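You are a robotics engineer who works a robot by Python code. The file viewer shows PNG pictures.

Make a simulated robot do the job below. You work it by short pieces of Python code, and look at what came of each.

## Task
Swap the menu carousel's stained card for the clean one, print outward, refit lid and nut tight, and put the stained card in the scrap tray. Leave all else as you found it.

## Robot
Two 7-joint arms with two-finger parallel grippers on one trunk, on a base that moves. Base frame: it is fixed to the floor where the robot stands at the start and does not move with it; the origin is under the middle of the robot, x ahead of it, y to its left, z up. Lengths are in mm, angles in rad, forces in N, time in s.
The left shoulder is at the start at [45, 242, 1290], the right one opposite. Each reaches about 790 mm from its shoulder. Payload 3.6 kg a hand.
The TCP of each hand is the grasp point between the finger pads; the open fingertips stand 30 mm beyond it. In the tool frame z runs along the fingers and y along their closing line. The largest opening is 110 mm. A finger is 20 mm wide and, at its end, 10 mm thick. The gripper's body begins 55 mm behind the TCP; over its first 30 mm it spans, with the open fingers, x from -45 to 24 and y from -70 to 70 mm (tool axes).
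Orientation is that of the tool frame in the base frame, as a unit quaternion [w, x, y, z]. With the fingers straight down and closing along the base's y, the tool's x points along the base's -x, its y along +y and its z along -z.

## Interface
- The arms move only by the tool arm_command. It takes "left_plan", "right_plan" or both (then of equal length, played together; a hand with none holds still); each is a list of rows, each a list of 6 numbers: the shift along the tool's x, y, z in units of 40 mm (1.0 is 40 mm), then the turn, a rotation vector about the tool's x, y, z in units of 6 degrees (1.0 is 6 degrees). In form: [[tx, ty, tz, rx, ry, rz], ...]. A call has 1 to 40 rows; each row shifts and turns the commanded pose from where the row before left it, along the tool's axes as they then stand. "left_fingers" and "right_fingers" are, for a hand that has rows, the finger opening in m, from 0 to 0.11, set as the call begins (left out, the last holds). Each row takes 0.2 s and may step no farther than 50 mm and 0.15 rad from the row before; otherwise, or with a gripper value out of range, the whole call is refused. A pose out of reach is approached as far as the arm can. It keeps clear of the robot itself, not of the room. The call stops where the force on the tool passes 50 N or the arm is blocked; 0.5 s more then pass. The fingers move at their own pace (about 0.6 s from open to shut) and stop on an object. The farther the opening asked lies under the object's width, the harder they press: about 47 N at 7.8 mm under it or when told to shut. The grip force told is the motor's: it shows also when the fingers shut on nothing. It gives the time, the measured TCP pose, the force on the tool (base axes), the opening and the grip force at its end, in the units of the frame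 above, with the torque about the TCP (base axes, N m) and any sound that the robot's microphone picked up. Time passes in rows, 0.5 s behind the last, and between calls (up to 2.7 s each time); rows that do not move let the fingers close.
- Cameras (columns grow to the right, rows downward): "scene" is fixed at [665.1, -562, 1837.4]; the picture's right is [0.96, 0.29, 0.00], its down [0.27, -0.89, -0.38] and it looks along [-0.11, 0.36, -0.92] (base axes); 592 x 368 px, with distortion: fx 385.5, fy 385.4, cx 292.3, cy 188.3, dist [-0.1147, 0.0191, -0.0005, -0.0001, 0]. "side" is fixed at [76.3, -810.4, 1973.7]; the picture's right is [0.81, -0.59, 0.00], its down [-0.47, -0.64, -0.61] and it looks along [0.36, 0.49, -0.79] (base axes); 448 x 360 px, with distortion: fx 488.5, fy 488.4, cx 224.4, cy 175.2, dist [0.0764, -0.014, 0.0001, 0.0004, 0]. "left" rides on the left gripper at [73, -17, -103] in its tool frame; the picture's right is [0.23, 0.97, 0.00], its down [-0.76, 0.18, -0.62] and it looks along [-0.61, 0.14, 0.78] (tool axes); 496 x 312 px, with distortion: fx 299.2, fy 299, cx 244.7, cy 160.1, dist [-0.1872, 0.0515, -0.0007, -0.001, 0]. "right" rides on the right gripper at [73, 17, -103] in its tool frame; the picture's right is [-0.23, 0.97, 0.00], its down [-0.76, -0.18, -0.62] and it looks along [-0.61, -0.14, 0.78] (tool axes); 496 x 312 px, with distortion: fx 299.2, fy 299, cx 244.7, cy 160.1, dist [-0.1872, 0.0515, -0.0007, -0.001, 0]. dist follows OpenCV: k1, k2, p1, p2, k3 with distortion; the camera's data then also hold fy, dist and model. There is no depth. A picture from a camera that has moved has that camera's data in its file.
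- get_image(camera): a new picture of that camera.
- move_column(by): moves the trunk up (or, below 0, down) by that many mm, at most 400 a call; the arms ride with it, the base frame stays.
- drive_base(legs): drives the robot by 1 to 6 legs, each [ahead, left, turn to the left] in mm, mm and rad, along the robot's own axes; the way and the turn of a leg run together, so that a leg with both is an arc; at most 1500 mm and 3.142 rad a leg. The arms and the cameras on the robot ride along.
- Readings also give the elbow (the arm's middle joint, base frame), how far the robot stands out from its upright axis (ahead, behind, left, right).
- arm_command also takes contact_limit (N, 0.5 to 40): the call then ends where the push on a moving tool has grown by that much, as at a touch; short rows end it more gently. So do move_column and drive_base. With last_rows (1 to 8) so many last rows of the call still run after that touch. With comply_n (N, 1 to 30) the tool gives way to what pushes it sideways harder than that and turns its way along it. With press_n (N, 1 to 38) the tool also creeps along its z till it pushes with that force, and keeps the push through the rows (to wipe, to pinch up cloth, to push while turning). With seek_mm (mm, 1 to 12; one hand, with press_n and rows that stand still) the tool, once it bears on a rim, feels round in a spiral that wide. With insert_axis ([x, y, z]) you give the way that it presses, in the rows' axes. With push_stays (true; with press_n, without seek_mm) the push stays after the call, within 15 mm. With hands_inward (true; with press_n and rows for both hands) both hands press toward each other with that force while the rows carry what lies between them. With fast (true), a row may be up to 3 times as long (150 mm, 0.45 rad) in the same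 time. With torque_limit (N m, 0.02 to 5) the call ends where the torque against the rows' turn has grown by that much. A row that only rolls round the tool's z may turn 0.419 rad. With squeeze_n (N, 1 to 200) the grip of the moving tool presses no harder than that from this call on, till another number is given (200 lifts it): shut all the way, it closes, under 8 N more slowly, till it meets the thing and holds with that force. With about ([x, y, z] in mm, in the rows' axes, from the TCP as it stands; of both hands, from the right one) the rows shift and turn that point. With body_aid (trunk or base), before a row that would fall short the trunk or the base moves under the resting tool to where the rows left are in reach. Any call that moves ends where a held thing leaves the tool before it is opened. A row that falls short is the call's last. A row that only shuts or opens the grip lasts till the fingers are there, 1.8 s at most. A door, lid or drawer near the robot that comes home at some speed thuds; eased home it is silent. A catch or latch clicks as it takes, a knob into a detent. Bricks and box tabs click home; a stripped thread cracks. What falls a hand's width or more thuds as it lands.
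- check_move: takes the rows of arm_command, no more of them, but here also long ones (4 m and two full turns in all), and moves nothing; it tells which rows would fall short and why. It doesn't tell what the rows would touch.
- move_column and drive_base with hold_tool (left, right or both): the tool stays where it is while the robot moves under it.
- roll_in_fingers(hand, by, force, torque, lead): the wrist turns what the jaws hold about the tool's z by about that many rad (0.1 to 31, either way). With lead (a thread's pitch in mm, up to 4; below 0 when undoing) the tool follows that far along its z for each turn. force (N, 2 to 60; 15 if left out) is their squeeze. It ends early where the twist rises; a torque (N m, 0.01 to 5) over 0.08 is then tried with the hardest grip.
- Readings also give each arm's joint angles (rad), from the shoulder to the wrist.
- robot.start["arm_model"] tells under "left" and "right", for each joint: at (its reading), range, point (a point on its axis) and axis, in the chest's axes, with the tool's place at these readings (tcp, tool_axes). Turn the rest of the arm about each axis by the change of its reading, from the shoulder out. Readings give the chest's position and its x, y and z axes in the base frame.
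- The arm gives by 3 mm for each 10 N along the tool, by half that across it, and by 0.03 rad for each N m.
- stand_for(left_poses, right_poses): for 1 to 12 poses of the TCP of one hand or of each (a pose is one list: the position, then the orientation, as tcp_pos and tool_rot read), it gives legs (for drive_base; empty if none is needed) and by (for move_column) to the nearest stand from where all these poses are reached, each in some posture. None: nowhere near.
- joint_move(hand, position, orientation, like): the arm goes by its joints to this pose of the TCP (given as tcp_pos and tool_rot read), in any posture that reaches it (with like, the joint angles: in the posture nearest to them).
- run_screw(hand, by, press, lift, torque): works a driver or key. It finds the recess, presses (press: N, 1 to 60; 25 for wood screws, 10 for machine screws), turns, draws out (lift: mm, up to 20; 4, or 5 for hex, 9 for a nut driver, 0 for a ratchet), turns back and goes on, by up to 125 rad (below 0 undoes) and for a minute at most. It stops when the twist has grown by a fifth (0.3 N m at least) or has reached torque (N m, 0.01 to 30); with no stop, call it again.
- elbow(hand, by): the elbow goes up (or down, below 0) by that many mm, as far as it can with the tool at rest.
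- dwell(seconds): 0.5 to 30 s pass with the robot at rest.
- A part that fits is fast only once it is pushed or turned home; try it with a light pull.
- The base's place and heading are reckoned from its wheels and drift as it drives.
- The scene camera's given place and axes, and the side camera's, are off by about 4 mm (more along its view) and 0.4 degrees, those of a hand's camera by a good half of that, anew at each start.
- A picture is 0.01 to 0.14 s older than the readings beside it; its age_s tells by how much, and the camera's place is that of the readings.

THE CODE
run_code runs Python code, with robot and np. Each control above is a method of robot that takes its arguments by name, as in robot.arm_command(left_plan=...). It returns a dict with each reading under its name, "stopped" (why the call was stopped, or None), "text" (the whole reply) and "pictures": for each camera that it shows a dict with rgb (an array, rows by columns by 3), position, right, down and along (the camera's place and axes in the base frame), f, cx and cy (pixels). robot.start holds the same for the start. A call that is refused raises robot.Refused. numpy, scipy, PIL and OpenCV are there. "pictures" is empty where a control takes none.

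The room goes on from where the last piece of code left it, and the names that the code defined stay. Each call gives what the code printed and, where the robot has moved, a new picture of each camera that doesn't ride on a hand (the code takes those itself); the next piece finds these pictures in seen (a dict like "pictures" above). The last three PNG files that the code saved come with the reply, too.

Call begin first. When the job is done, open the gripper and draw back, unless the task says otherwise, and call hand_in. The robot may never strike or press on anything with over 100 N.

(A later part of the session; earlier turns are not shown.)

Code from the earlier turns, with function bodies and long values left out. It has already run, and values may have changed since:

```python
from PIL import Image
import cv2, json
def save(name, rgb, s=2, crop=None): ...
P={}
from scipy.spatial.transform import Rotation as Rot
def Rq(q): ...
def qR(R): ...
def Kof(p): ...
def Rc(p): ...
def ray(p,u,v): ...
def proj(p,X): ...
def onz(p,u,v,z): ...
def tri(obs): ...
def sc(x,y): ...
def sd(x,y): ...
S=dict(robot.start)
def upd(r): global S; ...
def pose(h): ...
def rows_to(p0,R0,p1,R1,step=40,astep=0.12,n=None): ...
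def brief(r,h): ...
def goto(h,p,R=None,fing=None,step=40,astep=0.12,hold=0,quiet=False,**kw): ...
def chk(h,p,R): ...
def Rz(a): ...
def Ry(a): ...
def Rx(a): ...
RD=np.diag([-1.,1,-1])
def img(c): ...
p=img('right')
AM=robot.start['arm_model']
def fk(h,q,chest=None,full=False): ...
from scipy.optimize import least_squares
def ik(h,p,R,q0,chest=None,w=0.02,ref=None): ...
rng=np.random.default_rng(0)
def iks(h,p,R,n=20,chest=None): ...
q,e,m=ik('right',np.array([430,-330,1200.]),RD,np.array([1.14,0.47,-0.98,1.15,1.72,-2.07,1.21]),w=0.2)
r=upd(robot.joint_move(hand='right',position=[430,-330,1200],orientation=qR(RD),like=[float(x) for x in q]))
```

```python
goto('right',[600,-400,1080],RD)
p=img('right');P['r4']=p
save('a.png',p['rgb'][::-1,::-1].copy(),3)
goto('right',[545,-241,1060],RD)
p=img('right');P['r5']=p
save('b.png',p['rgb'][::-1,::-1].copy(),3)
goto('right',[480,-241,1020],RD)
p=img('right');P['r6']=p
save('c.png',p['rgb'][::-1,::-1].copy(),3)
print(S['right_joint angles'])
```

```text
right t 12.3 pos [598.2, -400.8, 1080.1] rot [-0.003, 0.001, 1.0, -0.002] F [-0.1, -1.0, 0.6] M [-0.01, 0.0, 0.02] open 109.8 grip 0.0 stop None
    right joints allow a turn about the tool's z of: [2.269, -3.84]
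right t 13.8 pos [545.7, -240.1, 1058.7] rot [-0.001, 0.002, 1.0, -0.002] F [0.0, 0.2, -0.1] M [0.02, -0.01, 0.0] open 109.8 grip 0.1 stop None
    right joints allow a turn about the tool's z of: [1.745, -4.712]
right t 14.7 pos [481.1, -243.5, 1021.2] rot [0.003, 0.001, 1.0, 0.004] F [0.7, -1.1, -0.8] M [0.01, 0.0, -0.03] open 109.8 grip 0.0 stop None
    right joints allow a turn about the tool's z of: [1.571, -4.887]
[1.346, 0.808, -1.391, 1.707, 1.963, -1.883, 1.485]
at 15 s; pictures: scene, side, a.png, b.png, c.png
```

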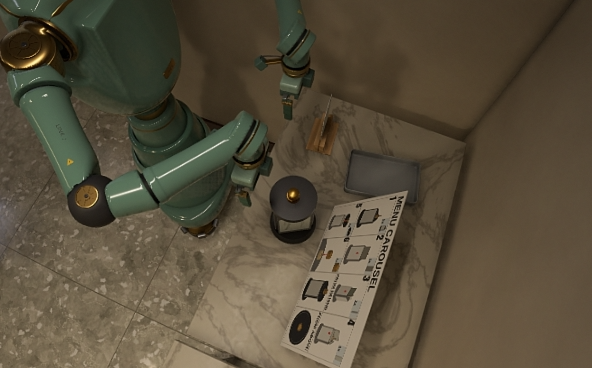

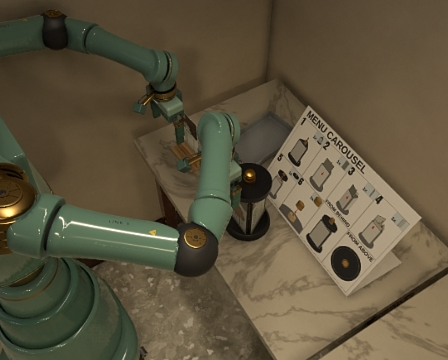

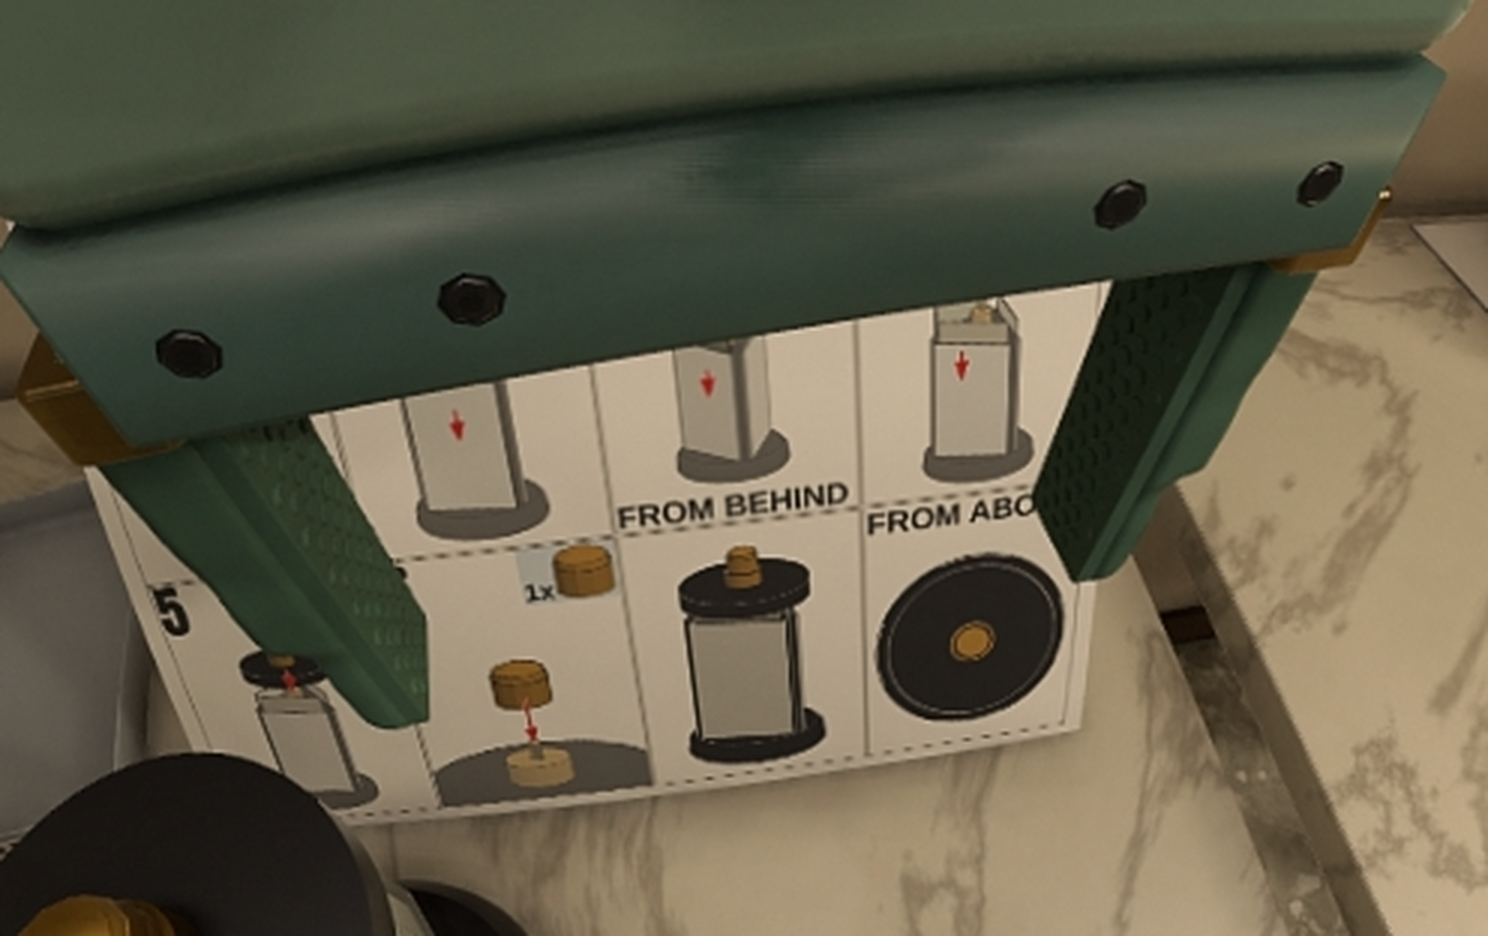

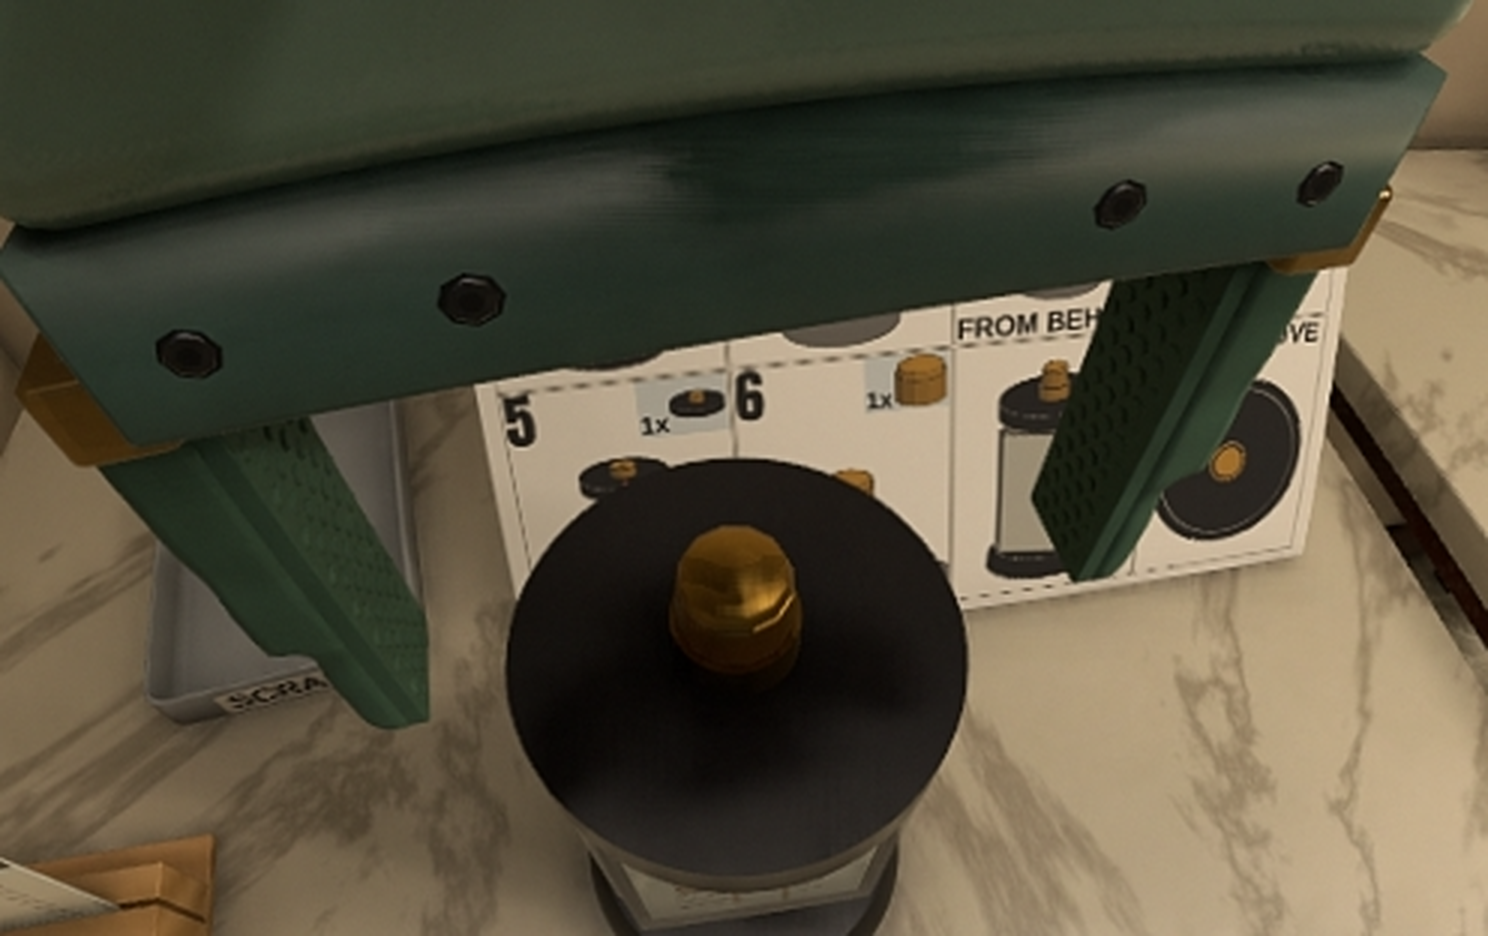

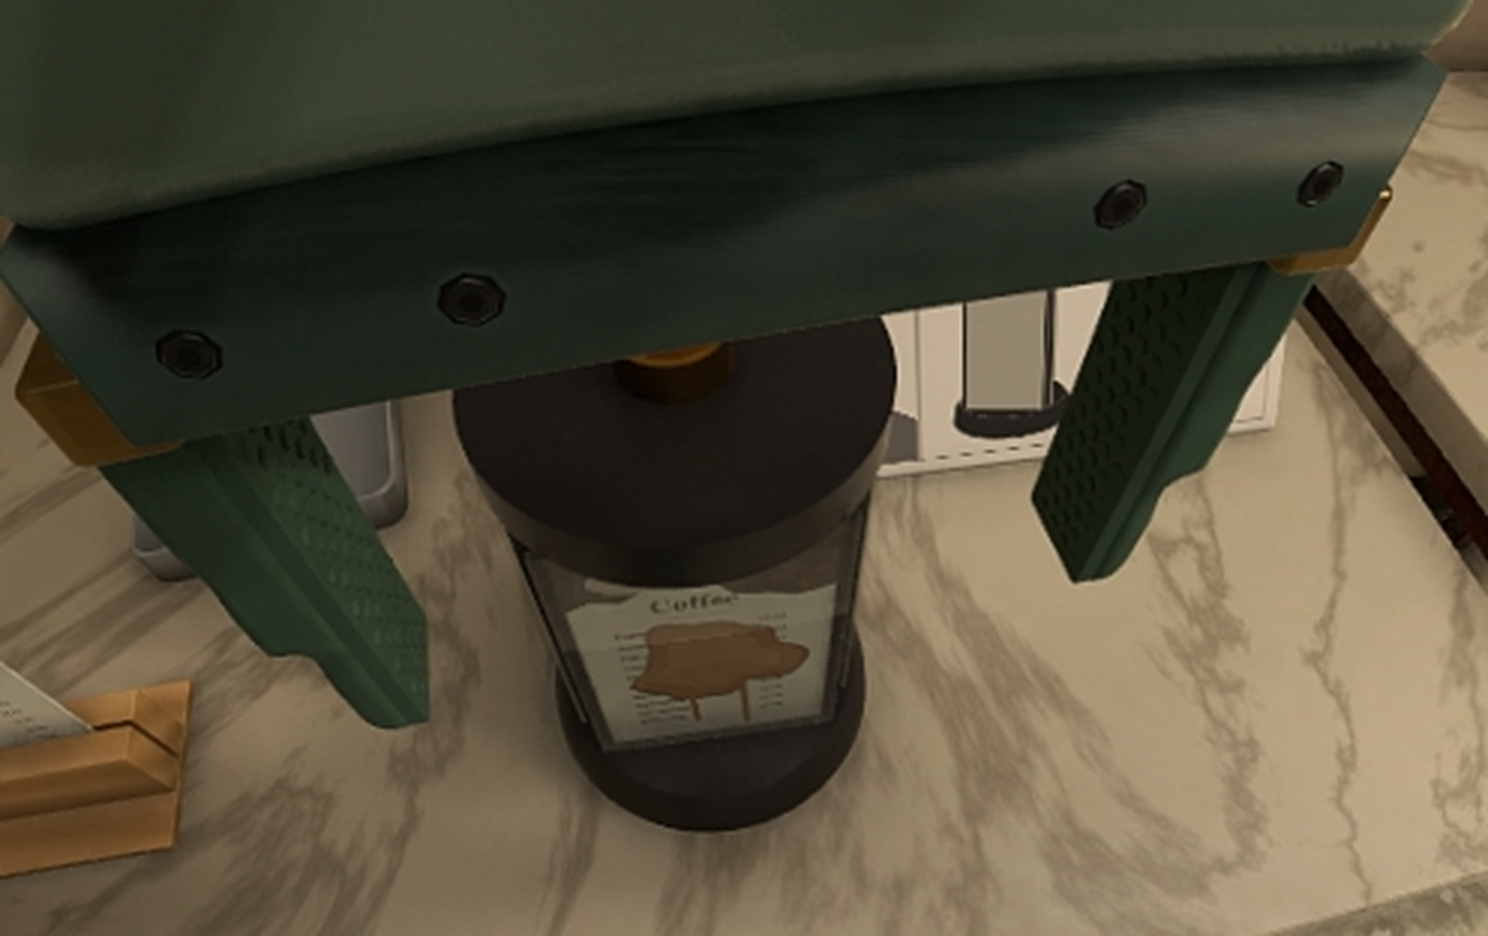

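```python
def shot(h,name):
    r=robot.get_image(camera=h);p=r['pictures'][h];P[name]=p;return p
def flip(p): return p['rgb'][::-1,::-1].copy()
def mosaic(names,fn,cols=2,s=1.5):
    ims=[flip(P[n]) for n in names]
    while len(ims)%cols: ims.append(np.zeros_like(ims[0]))
    save(fn,np.vstack([np.hstack(ims[i:i+cols]) for i in range(0,len(ims),cols)]),s)
C0=np.array([570,-241,0.])
goto('right',[480,-241,1080],RD,quiet=True)
names=[]
for i,(yaw,back,z) in enumerate([(0,20,1090),(45,20,1080),(90,20,1080),(135,10,1080),(180,0,1090)]):
    R=Rz(yaw)@RD
    goto('right',C0+R[:,0]*back+[0,0,z],R,hold=1)
    shot('right','c%d'%i);names.append('c%d'%i)
goto('right',C0+[0,0,1090],Rz(60)@RD,quiet=True)
R=Rz(-45)@RD
goto('right',C0+R[:,0]*20+[0,0,1080],R,hold=1);shot('right','c5');names.append('c5')
mosaic(names,'a.png')
```

```text
right t 16.6 pos [549.9, -240.7, 1087.7] rot [-0.001, 0.0, 1.0, 0.0] F [0.2, -0.8, 0.6] M [-0.01, 0.0, -0.04] open 109.8 grip 0.1 stop None
    right joints allow a turn about the tool's z of: [1.745, -4.712]
right t 18.7 pos [555.5, -254.9, 1080.4] rot [0.0, -0.382, 0.924, 0.002] F [0.7, 0.1, -0.1] M [-0.02, 0.01, -0.01] open 109.8 grip 0.1 stop None
    right joints allow a turn about the tool's z of: [2.618, -3.84]
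right t 20.5 pos [569.6, -260.8, 1080.8] rot [0.001, 0.71, -0.704, 0.002] F [-0.1, 0.0, 0.3] M [-0.03, 0.03, 0.03] open 109.8 grip 0.1 stop None
    right joints allow a turn about the tool's z of: [3.491, -2.967]
right t 22.5 pos [575.9, -246.3, 1078.7] rot [0.001, 0.923, -0.385, 0.0] F [0.1, -0.1, -0.1] M [0.01, 0.01, 0.0] open 109.8 grip 0.1 stop None
    right joints allow a turn about the tool's z of: [4.189, -2.269]
right t 24.3 pos [570.8, -243.5, 1092.2] rot [-0.002, 1.0, 0.002, 0.001] F [-0.5, 0.6, 0.9] M [-0.01, 0.01, -0.01] open 109.8 grip 0.1 stop None
    right joints allow a turn about the tool's z of: [5.236, -1.571]
right t 32.4 pos [556.0, -226.8, 1079.3] rot [0.001, 0.383, 0.924, 0.003] F [-0.1, 0.1, -0.5] M [-0.02, 0.02, 0.0] open 109.8 grip 0.2 stop None
    right joints allow a turn about the tool's z of: [1.396, -5.585]
at 32 s; pictures: scene, side, a.png
```

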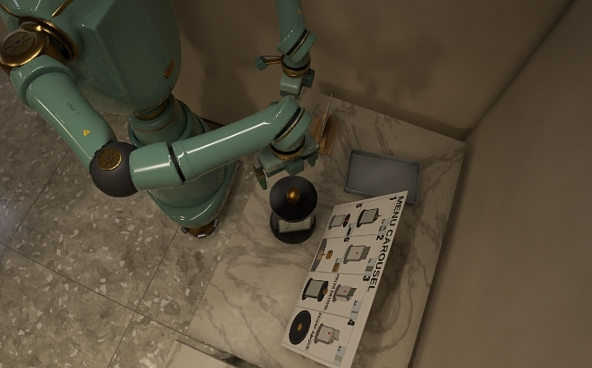

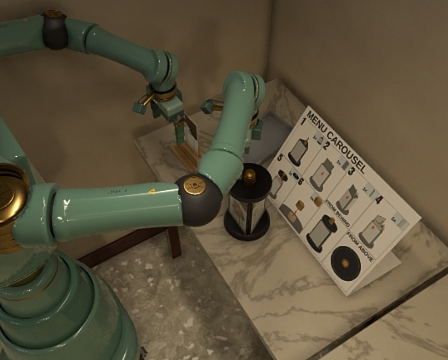

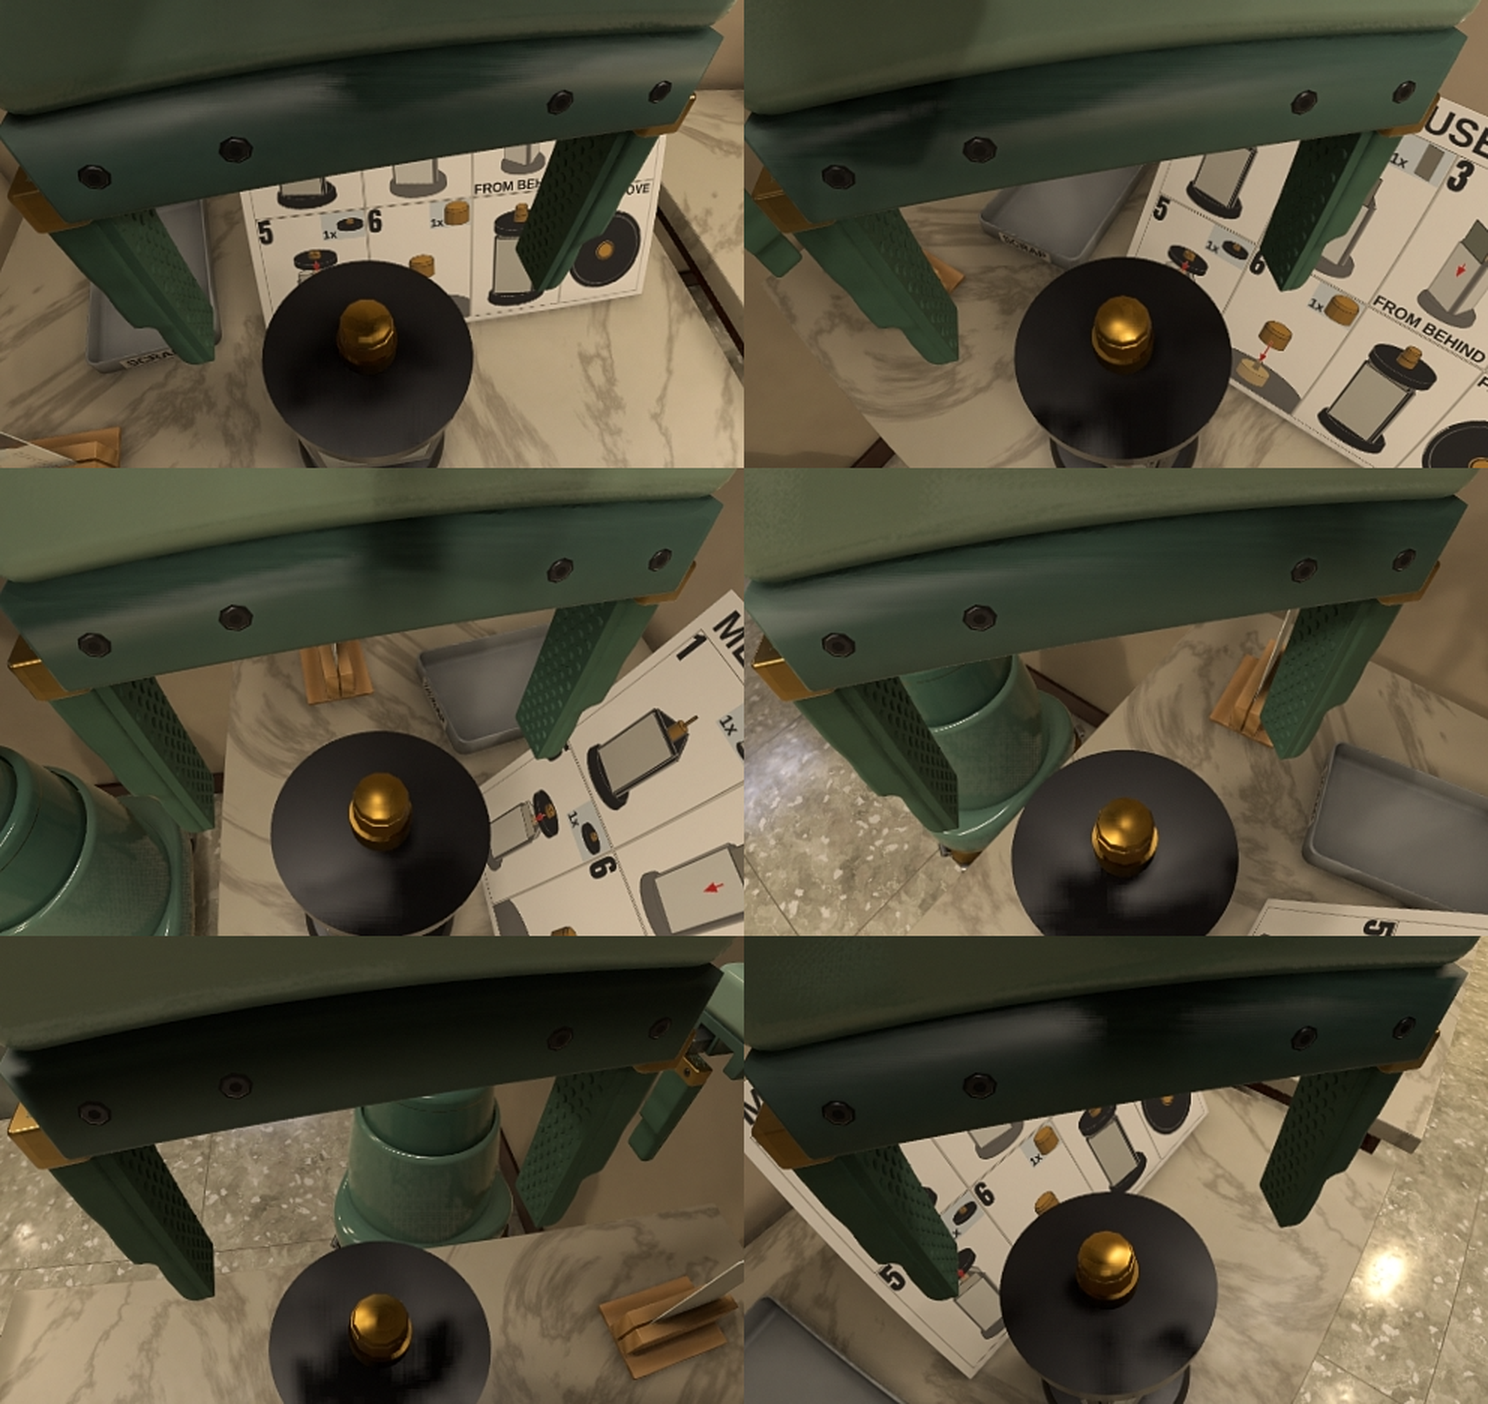

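```python
from scipy.ndimage import map_coordinates, gaussian_filter
def gmask(h):
    m=np.ones((312,496),np.uint8)*255
    if h=='right':
        poly=np.array([[0,0],[1488,0],[1488,80],[1410,220],[1330,290],[1230,490],[1150,590],[1070,600],[1015,500],[1090,300],[330,430],[445,610],[445,740],[360,745],[230,650],[60,480],[0,410]])/3
        poly=np.c_[495-poly[:,0],311-poly[:,1]]
        cv2.fillPoly(m,[poly.round().astype(np.int32)],0)
    return m
sift=cv2.SIFT_create(contrastThreshold=0.015)
def feats(p,mask):
    g=cv2.cvtColor(p['rgb'],cv2.COLOR_RGB2GRAY);g=cv2.resize(g,None,fx=2,fy=2,interpolation=cv2.INTER_CUBIC)
    k,d=sift.detectAndCompute(g,cv2.resize(mask,None,fx=2,fy=2,interpolation=cv2.INTER_NEAREST))
    return (np.array([x.pt for x in k])-0.25+0.5)/2-0.5,d
def und(p,uv): return cv2.undistortPointsIter(np.array(uv,float).reshape(-1,1,2),Kof(p),np.array(p['dist'],float),None,None,(3,100,1e-9))[:,0]
def matches(names,mask,tol=4):
    F={n:feats(P[n],mask) for n in names};M=[]
    bf=cv2.BFMatcher()
    for i,a in enumerate(names):
        for b in names[i+1:]:
            if np.linalg.norm(P[a]['position']-P[b]['position'])<25: continue
            mm=[m for m,n in bf.knnMatch(F[a][1],F[b][1],k=2) if m.distance<0.75*n.distance]
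            for m in mm:
                ua,ub=F[a][0][m.queryIdx],F[b][0][m.trainIdx]
                X,e=tri([(P[a],*ua),(P[b],*ub)])
                if e[0]<tol and 600<X[2]<1060 and 400<X[0]<1000: M.append((a,b,und(P[a],ua)[0],und(P[b],ub)[0],X))
    return M
VN=['r1','r3','r4','r5','r6','c0','c1','c2','c3','c4','c5']
M=matches(VN,gmask('right'));print(len(M))
from collections import Counter
print(Counter((m[0],m[1]) for m in M))
def edge_circle(p,c,r,mask,w=6,n=90,sign=1):
    a=np.linspace(0,2*np.pi,n,endpoint=False)
    X=np.array(c)+r*np.c_[np.cos(a),np.sin(a),0*a];uv=proj(p,X);uv2=proj(p,np.array(c)+(r+1)*np.c_[np.cos(a),np.sin(a),0*a])
    g=gaussian_filter(p['rgb'].astype(float).mean(2),0.6)**1.0;out=[]
    for u,u2 in zip(uv,uv2):
        nrm=(u2-u)/np.linalg.norm(u2-u);s=np.arange(-w,w+.01,0.25);q=u+s[:,None]*nrm
        if q.min()<1 or q[:,0].max()>494 or q[:,1].max()>310: continue
        if mask[q[:,1].astype(int),q[:,0].astype(int)].min()==0: continue
        v=map_coordinates(g,[q[:,1],q[:,0]],order=3);d=np.gradient(v)*sign;k=d.argmax()
        if d[k]>3 and 1<k<len(s)-2: out.append(q[k])
    return np.array(out)
for n in ['c0','c1','c2']:
    print(n,P[n]['position'])
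def fl(n,x,y,s=3,ox=0,oy=0): return (P[n],495-((x+.5)/s-.5+ox),311-((y+.5)/s-.5+oy))
print(tri([fl('c0',367,320,1.5),fl('c1',1122-744,318,1.5),fl('c2',381,793-468,1.5),fl('c3',1123-744,820-468,1.5),fl('c4',379,1317-936,1.5),fl('c5',1106-744,1253-936,1.5)]))
for z in [960,970,980]: print([onz(*fl('r5',x,y),z) for x,y in [(506,660),(968,655),(735,458)]])
```

```text
3900
Counter({('r5', 'c0'): 361, ('r1', 'r3'): 326, ('r1', 'r4'): 172, ('r3', 'r4'): 171, ('r3', 'c1'): 169, ('r4', 'c1'): 164, ('r1', 'c1'): 155, ('r5', 'r6'): 146, ('r4', 'c0'): 143, ('r1', 'c0'): 138, ('r6', 'c0'): 128, ('r1', 'r5'): 127, ('r4', 'r5'): 125, ('r3', 'c0'): 114, ('c0', 'c1'): 106, ('r3', 'r5'): 103, ('r5', 'c1'): 91, ('r3', 'c2'): 85, ('c0', 'c5'): 82, ('c1', 'c2'): 73, ('r5', 'c5'): 72, ('c3', 'c4'): 53, ('c1', 'c5'): 51, ('r1', 'c2'): 48, ('r6', 'c4'): 47, ('r4', 'c5'): 45, ('c0', 'c2'): 45, ('r3', 'c5'): 44, ('r6', 'c5'): 39, ('c1', 'c3'): 37, ('c2', 'c5'): 35, ('r5', 'c2'): 34, ('c2', 'c3'): 34, ('r5', 'c4'): 32, ('r1', 'c5'): 29, ('r4', 'r6'): 28, ('c0', 'c4'): 27, ('r5', 'c3'): 26, ('c0', 'c3'): 25, ('c1', 'c4'): 25, ('r6', 'c1'): 24, ('r4', 'c2'): 23, ('c2', 'c4'): 21, ('r1', 'r6'): 16, ('r3', 'c3'): 15, ('c4', 'c5'): 13, ('r6', 'c2'): 9, ('r6', 'c3'): 9, ('r4', 'c3'): 7, ('r1', 'c3'): 3, ('r3', 'r6'): 3, ('c3', 'c5'): 2})
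c0 [ 475.8 -223.4 1189.7]
c1 [ 491.6 -294.7 1183. ]
c2 [ 553.6 -332.7 1184.3]
(array([ 575.06, -242.72,  990.72]), [1.4, 0.6, 2.2, 0.2, 0.4, 0.9])
[array([ 579.62, -185.81,  960.  ]), array([ 554.57, -298.05,  960.  ]), array([ 628.81, -255.53,  960.  ])]
[array([ 574.36, -187.62,  970.  ]), array([ 550.54, -294.32,  970.  ]), array([ 621.13, -253.89,  970.  ])]
[array([ 569.1 , -189.42,  980.  ]), array([ 546.52, -290.58,  980.  ]), array([ 613.44, -252.26,  980.  ])]
at 32 s; pictures: none, as the robot has not moved
```

```python
def campose(p,he,dv=None):
    R=Rc(p).T; U,_,Vt=np.linalg.svd(R);R=U@Vt
    o=np.array(p['position'],float)+R@he[:3];R=R@Rot.from_rotvec(he[3:]).as_matrix()
    if dv is not None: o=o+dv[:3];R=Rot.from_rotvec(dv[3:]).as_matrix()@R
    return o,R
def corr(p,he):
    o,R=campose(p,he);q=dict(p);q['position']=o;q['right'],q['down'],q['along']=R.T;return q
E={n:edge_circle(P[n],[575,-242.7,964],56.5,gmask('right')) for n in ['r5','c0','c1','c2','c3','c4','c5']}
# keep only the half far from the camera (there the outline is the top edge)
E2={}
for n in E:
    X=np.array([onz(P[n],*u,964) for u in E[n]])-[575,-242.7,964];d=(np.array([575,-242.7])-P[n]['position'][:2]);d/=np.linalg.norm(d)
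    k=(X[:,:2]@d)>-15;E2[n]=und(P[n],E[n][k]);print(n,k.sum(),np.linalg.norm(X[k,:2],axis=1).mean(),np.linalg.norm(X[k,:2],axis=1).std())
def pack(M,VN):
    return np.array([VN.index(m[0]) for m in M]),np.array([VN.index(m[1]) for m in M]),np.array([np.r_[m[2],1] for m in M]),np.array([np.r_[m[3],1] for m in M])
ia,ib,xa,xb=pack(M,VN)
def epi(O,RR,ia,ib,xa,xb):
    da=np.einsum('nij,nj->ni',RR[ia],xa);db=np.einsum('nij,nj->ni',RR[ib],xb);t=O[ib]-O[ia];t/=np.linalg.norm(t,axis=1)[:,None]
    na=np.cross(t,db);nb=np.cross(t,da)
    return 299*np.sum(da*na,1)/np.sqrt((na**2).sum(1)+(nb**2).sum(1))
def res(x):
    he=x[:6];c=x[6:10];dv=x[10:].reshape(-1,6)
    ps=[campose(P[n],he,dv[i]) for i,n in enumerate(VN)];O=np.array([a for a,b in ps]);RR=np.array([b for a,b in ps])
    e=epi(O,RR,ia,ib,xa,xb)/0.5
    out=[np.sign(e)*np.sqrt(np.log1p(e**2))]
    for n in E2:
        i=VN.index(n);d=np.c_[E2[n],np.ones(len(E2[n]))]@RR[i].T;X=O[i]+d*((c[2]-O[i][2])/d[:,2])[:,None]
        e=(np.linalg.norm(X[:,:2]-c[:2],axis=1)-c[3])/0.3;out.append(np.sign(e)*np.sqrt(np.log1p(e**2)))
    out+= [he[:3]/2.5,he[3:]/0.005,(dv[:,:3]/0.4).ravel(),(dv[:,3:]/0.002).ravel()]
    return np.concatenate(out)
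x0=np.r_[np.zeros(6),575,-242.7,964,56.5,np.zeros(6*len(VN))]
s=least_squares(res,x0,x_scale=np.r_[1,1,1,.003,.003,.003,1,1,1,1,np.tile([1,1,1,.003,.003,.003],len(VN))])
print(s.x[:3],np.degrees(s.x[3:6]),s.x[6:10],np.median(abs(res(x0)[:len(M)])),np.median(abs(s.fun[:len(M)])))
print(s.x[10:].reshape(-1,6)*[1,1,1,57,57,57])
cov=np.linalg.inv(s.jac.T@s.jac);print(np.sqrt(np.diag(cov))[:10]*[1,1,1,57,57,57,1,1,1,1])
HE={'right':s.x[:6].copy(),'left':np.zeros(6)}
```

```text
r5 51 55.28226077533744 2.402336018036047
c0 53 54.63429718444042 2.4127443504641217
c1 53 55.24130782273484 1.297533598137579
c2 52 55.940973419575144 1.549784298717654
c3 45 55.5209115632049 1.6107261501801735
c4 50 56.25446674721706 0.8326605195480281
c5 51 56.130063917550046 1.5262927639098502
[-0.86  0.91 -1.15] [-0.04  0.43 -0.  ] [ 575.37 -242.47  958.3    58.79] 1.1358375001190837 0.22652170818646367
[[-0.18  0.86  0.13  0.13  0.06  0.04]
 [ 0.09 -0.85  0.29 -0.   -0.09  0.  ]
 [-0.02  0.1  -0.    0.03  0.06  0.  ]
 [ 0.44  0.27 -0.33 -0.06 -0.11  0.  ]
 [-0.27  0.34  0.66  0.05 -0.06  0.1 ]
 [ 0.53 -1.02  1.05 -0.07 -0.05 -0.02]
 [-0.14 -0.    0.42 -0.09 -0.06  0.08]
 [-0.63 -0.41 -0.45 -0.01  0.04 -0.11]
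 [-0.17  0.28 -0.18  0.02  0.   -0.08]
 [ 0.41  0.36 -0.41 -0.   -0.1  -0.03]
 [-0.08  0.05 -1.18  0.06 -0.    0.11]]
[0.27 0.79 0.94 0.06 0.09 0.11 0.24 0.24 1.35 0.19]
at 32 s; pictures: none, as the robot has not moved
```

```python
c=s.x[6:10]
for n in E:
    pc=corr(P[n],s.x[:6])
    e=edge_circle(pc,c[:3],c[3],gmask('right'),w=3)
    X=np.array([onz(pc,*u,c[2]) for u in e])-c[:3];d=(c[:2]-P[n]['position'][:2]);d/=np.linalg.norm(d)
    k=(X[:,:2]@d)>-15;E2[n]=und(P[n],e[k]);print(n,k.sum(),np.linalg.norm(X[k,:2],axis=1).mean(),np.linalg.norm(X[k,:2],axis=1).std())
s=least_squares(res,s.x,x_scale=np.r_[1,1,1,.003,.003,.003,1,1,1,1,np.tile([1,1,1,.003,.003,.003],len(VN))])
print(s.x[:3],np.degrees(s.x[3:6]),s.x[6:10]);HE['right']=s.x[:6].copy()
PC={n:corr(P[n],HE['right']) for n in VN}
Z=np.array([tri([(PC[m[0]],*proj(P[m[0]],P[m[0]]['position']+Rc(P[m[0]]).T@np.r_[m[2],1])[0]),(PC[m[1]],*proj(P[m[1]],P[m[1]]['position']+Rc(P[m[1]]).T@np.r_[m[3],1])[0])])[0] for m in M if np.linalg.norm(P[m[0]]['position']-P[m[1]]['position'])>70])
k=(Z[:,0]<640)&(Z[:,2]<820);print(k.sum(),np.percentile(Z[k,2],[10,25,50,75,90]))
goto('right',[470,-300,1080],RD,quiet=True)
chk('right',[470,-300,960],Rz(20)@Ry(-50)@RD)
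```

```text
r5 49 58.502856387090226 0.6006111839909938
c0 50 57.61768702805321 1.1171794429655073
c1 53 58.633892967911514 0.2466409076525128
c2 52 59.360192226481395 0.4647362835522873
c3 46 58.64036722253718 0.2478796723495309
c4 50 59.41923434386088 0.6081820559485743
c5 50 59.632338211791094 0.38754652821259206
[-0.88  0.9  -1.13] [-0.04  0.43 -0.  ] [ 575.38 -242.46  958.16   58.83]
668 [756.29 759.16 761.75 763.9  769.28]
every row is in reach
at 34 s; pictures: scene, side
```

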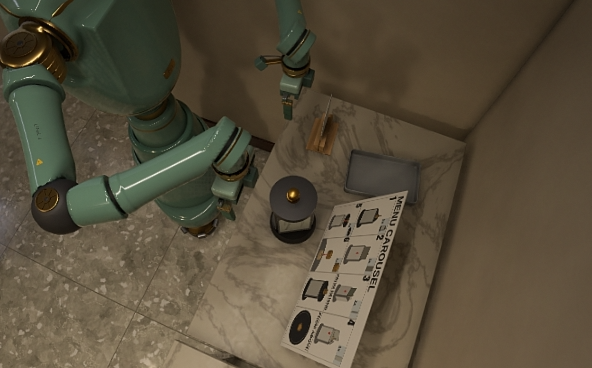

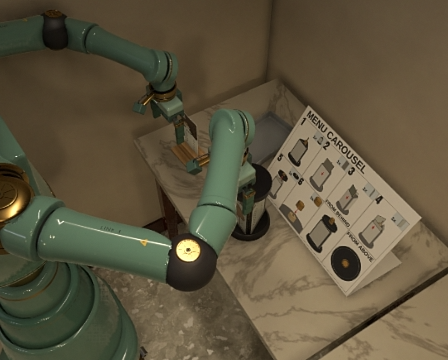

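```python
def shot(h,name):
    r=robot.get_image(camera=h);p=r['pictures'][h];P[name]=p;PC[name]=corr(p,HE[h]);return PC[name]
R=Rz(0)@Ry(-62)@RD
chk('right',[480,-250,1020],R)
goto('right',[480,-250,1020],R,hold=1);shot('right','s1');print(S['right_joint angles'],S['right_elbow'])
save('a.png',flip(P['s1']),5,(130,120,380,312))
```

```text
every row is in reach
right t 36.8 pos [479.3, -249.3, 1020.3] rot [0.515, 0.002, 0.857, 0.003] F [-0.3, 0.4, 0.5] M [0.01, -0.01, 0.01] open 109.8 grip 0.1 stop None
    right joints allow a turn about the tool's z of: [2.618, -5.585]
[0.862, 1.061, -1.347, 2.224, 0.272, -1.346, 1.892] [177.1, -497.5, 1164.8]
at 37 s; pictures: scene, side, a.png
```

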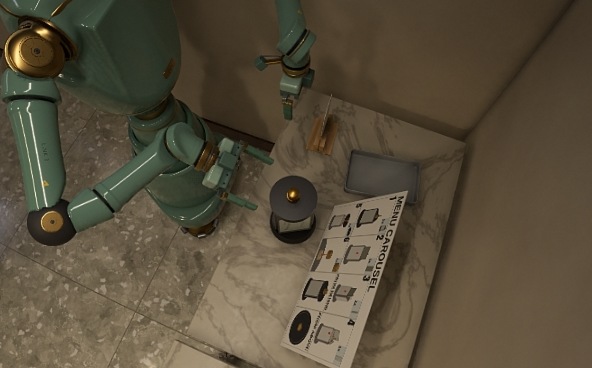

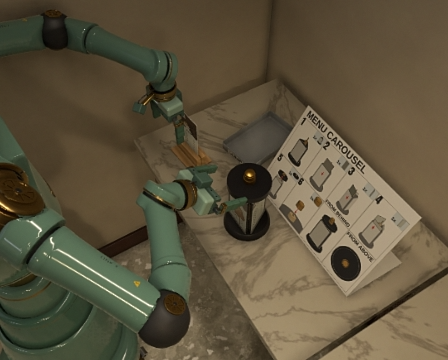

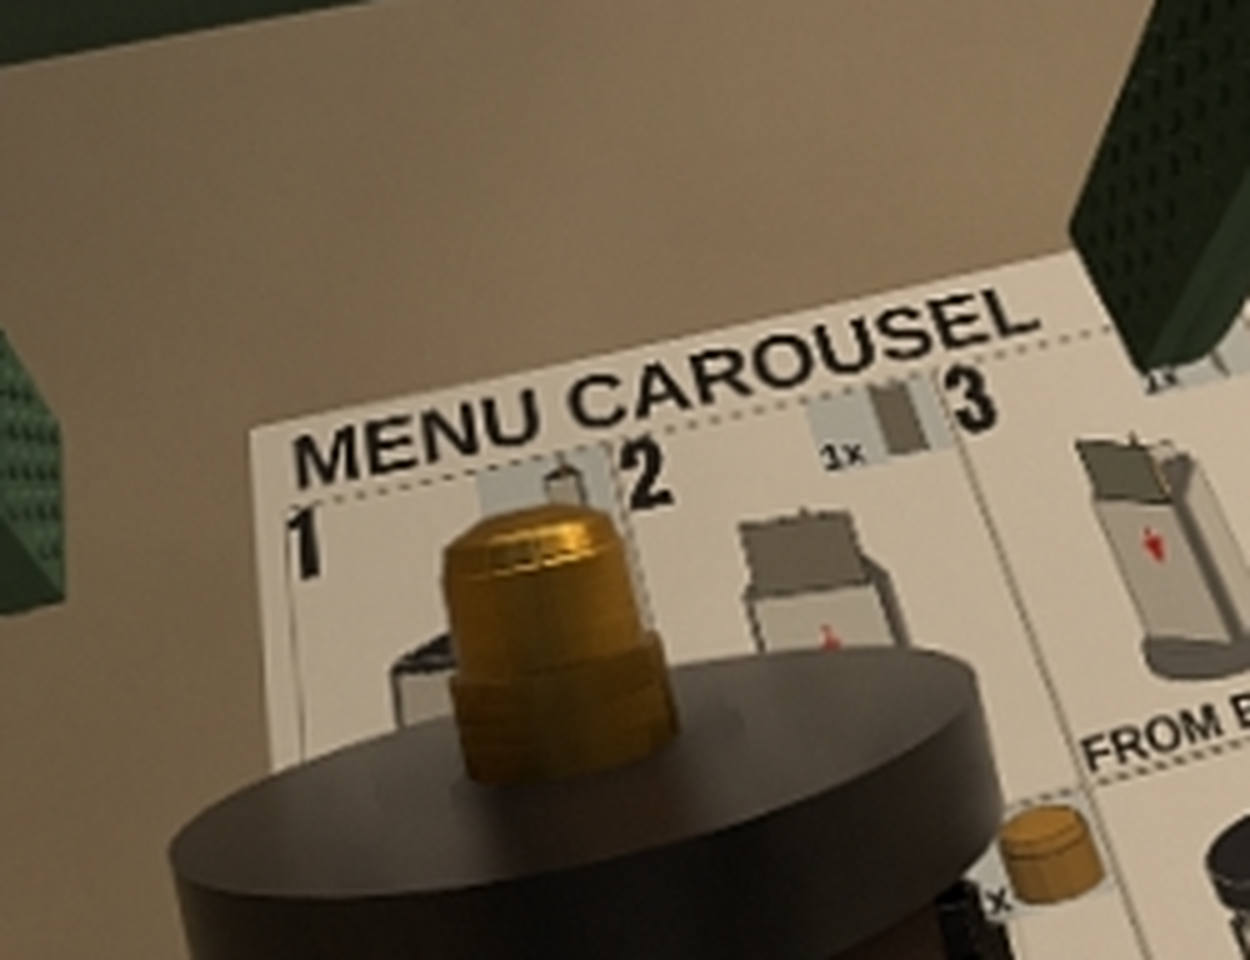

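```python
def rect(p,o,eu,ev,ur,vr,s=5,grid=10,gain=1.0,gamma=1.0,lab=True):
    us=np.arange(ur[0],ur[1],1/s);vs=np.arange(vr[1],vr[0],-1/s)
    U,V=np.meshgrid(us,vs);X=np.array(o,float)+U[...,None]*np.array(eu,float)+V[...,None]*np.array(ev,float)
    Xc=(X.reshape(-1,3)-p['position'])@Rc(p).T;x=Xc[:,0]/Xc[:,2];y=Xc[:,1]/Xc[:,2];r2=x*x+y*y;k1,k2,p1,p2,_=p['dist']
    f=1+k1*r2+k2*r2*r2;uu=(x*f+2*p1*x*y+p2*(r2+2*x*x))*p['f']+p['cx'];vv=(y*f+p1*(r2+2*y*y)+2*p2*x*y)*p['fy']+p['cy']
    uu[Xc[:,2]<=0]=-100
    im=cv2.remap(p['rgb'],uu.reshape(U.shape).astype(np.float32),vv.reshape(U.shape).astype(np.float32),cv2.INTER_CUBIC)
    im=np.clip(255*(im/255.*gain)**gamma,0,255).astype(np.uint8)
    if grid:
        ov=im.copy()
        for g in np.arange(np.ceil(ur[0]/grid)*grid,ur[1],grid):
            i=int(round((g-ur[0])*s));cv2.line(ov,(i,0),(i,im.shape[0]),(0,255,255),1)
        for g in np.arange(np.ceil(vr[0]/grid)*grid,vr[1],grid):
            i=int(round((vr[1]-g)*s));cv2.line(ov,(0,i),(im.shape[1],i),(0,255,255),1)
        im=cv2.addWeighted(im,0.75,ov,0.25,0)
        for g in np.arange(np.ceil(ur[0]/grid)*grid,ur[1],grid):
            cv2.putText(im,'%d'%g,(int((g-ur[0])*s)+2,12),0,0.38,(255,255,0),1)
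        for g in np.arange(np.ceil(vr[0]/grid)*grid,vr[1],grid):
            cv2.putText(im,'%d'%g,(2,int((vr[1]-g)*s)-2),0,0.38,(255,255,0),1)
    return im
C=np.array([575.4,-242.5,0])
def put(fn,im): Image.fromarray(im).save(fn)
put('a.png',rect(PC['s1'],C,[0,-1,0],[0,0,1],(-70,70),(925,1005),8,gamma=.7))
goto('right',[460,-250,940],Ry(-52)@RD,hold=1);shot('right','s2')
put('b.png',rect(PC['s2'],C+[-30,0,0],[0,-1,0],[0,0,1],(-80,80),(740,970),5,gamma=.7))
save('c.png',flip(P['s2']),3)
```

```text
right t 37.8 pos [459.6, -252.6, 940.8] rot [0.441, -0.002, 0.898, -0.003] F [0.4, 0.3, -0.2] M [-0.01, 0.01, -0.02] open 109.8 grip 0.1 stop None
    right joints allow a turn about the tool's z of: [2.793, -5.585]
at 38 s; pictures: scene, side, a.png, b.png, c.png
```

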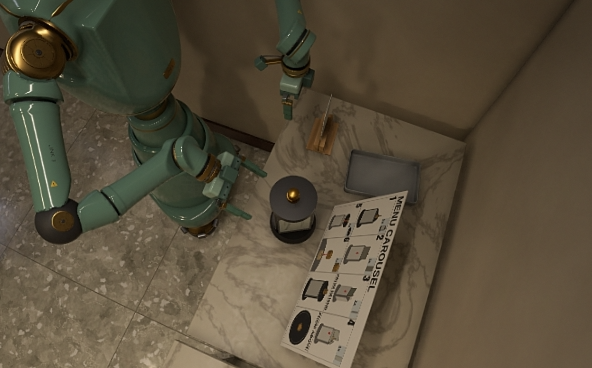

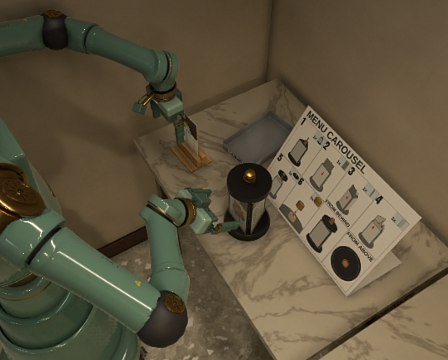

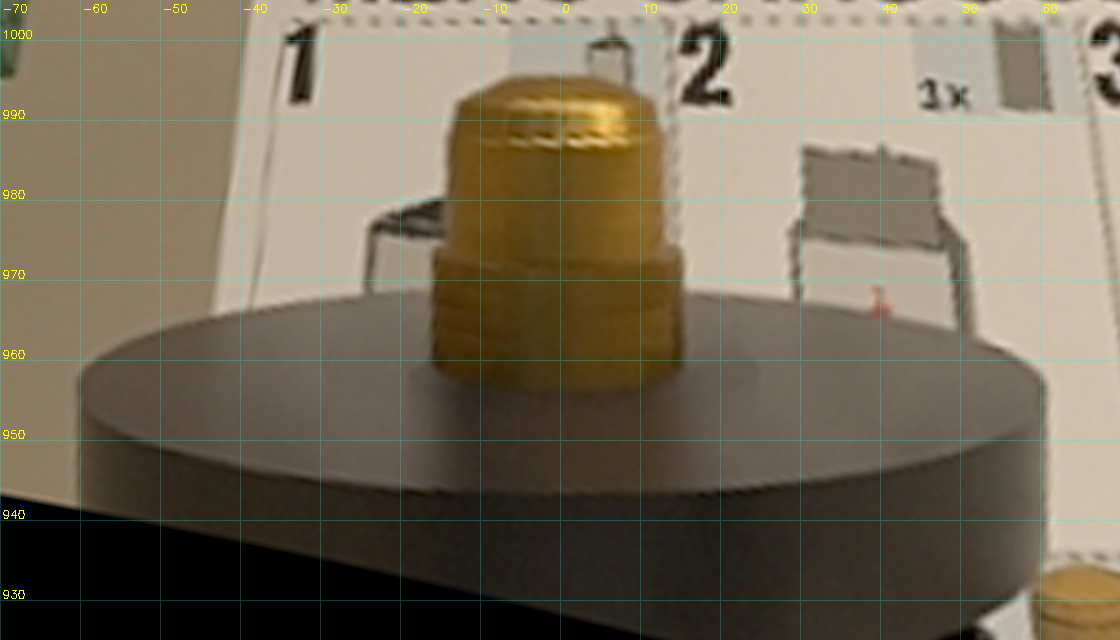

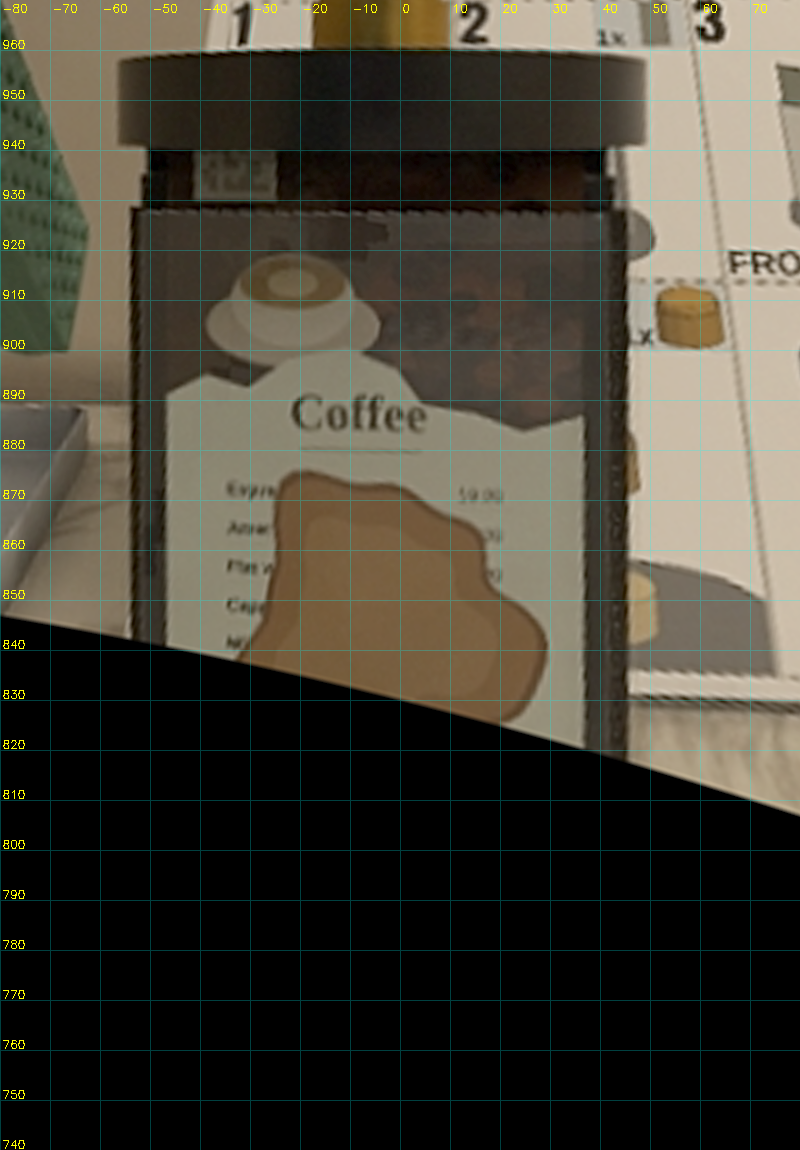

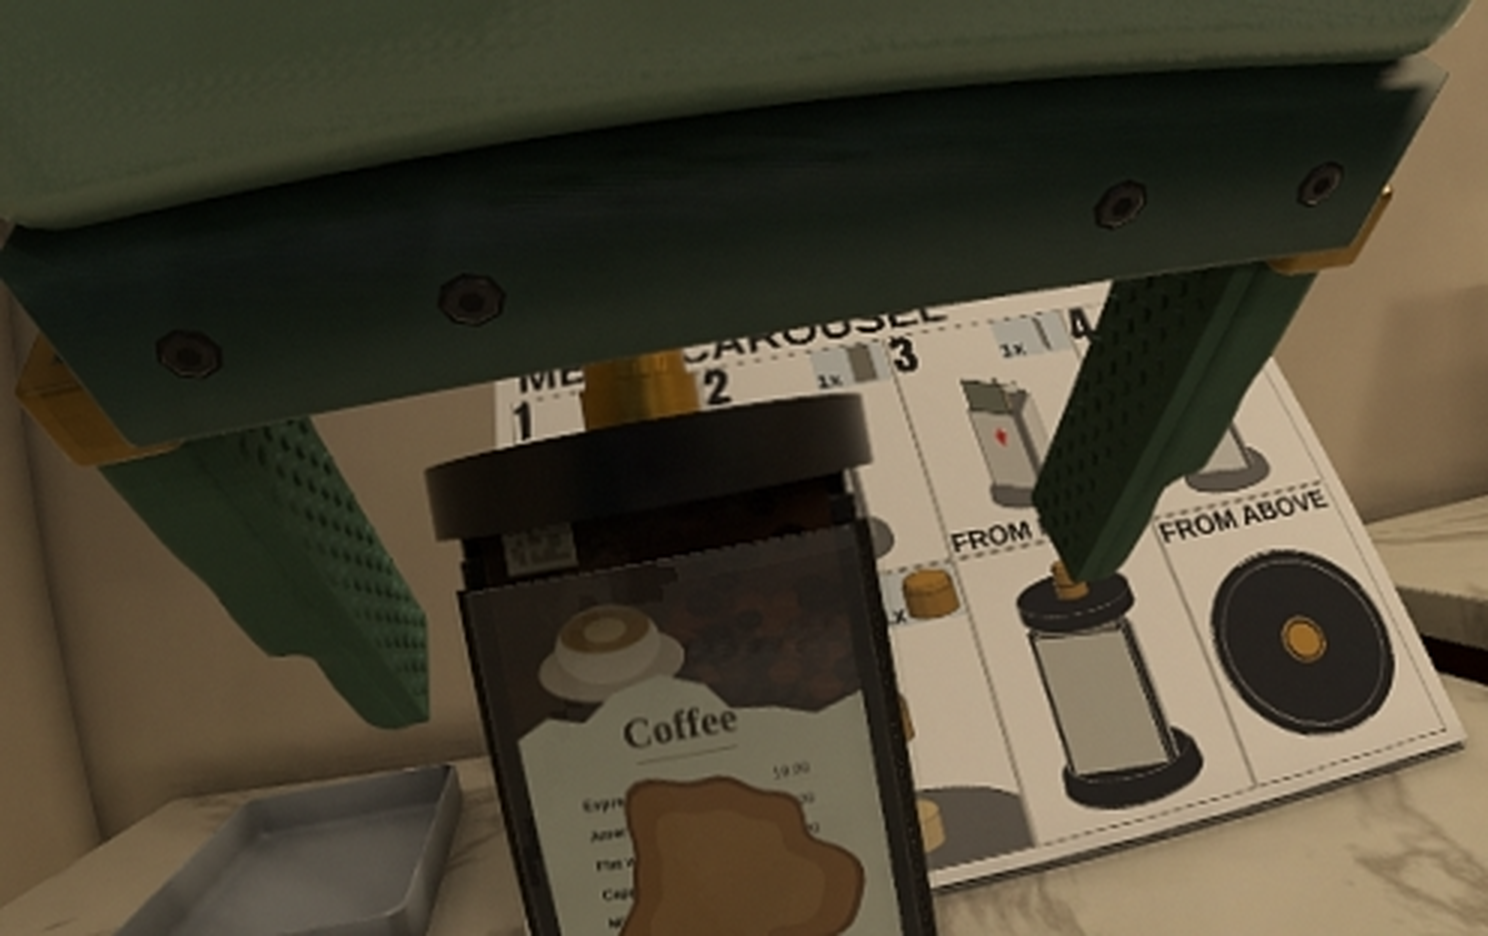

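```python
goto('right',[460,-250,870],Ry(-38)@RD,hold=1);shot('right','s3')
put('a.png',rect(PC['s3'],C+[-30,0,0],[0,-1,0],[0,0,1],(-90,90),(730,900),6,gamma=.7))
R=Rz(60)@Ry(-38)@RD
goto('right',[450,-340,900],Rz(30)@Ry(-38)@RD,quiet=True)
chk('right',[505,-365,900],R)
goto('right',[505,-365,900],R,hold=1);shot('right','s4')
save('b.png',(255*(flip(P['s4'])/255)**.7).astype(np.uint8),3)
```

```text
right t 39.0 pos [461.5, -246.4, 870.3] rot [0.327, 0.001, 0.945, -0.002] F [-0.5, 0.3, 0.3] M [0.02, -0.06, -0.02] open 109.8 grip 0.0 stop None
    right joints allow a turn about the tool's z of: [2.618, -5.411]
every row is in reach
right t 42.0 pos [506.7, -365.1, 901.2] rot [0.279, -0.471, 0.82, 0.163] F [0.2, 0.2, 0.7] M [0.03, 0.01, -0.01] open 109.8 grip 0.1 stop None
    right joints allow a turn about the tool's z of: [4.363, -2.094]
at 42 s; pictures: scene, side, a.png, b.png
```

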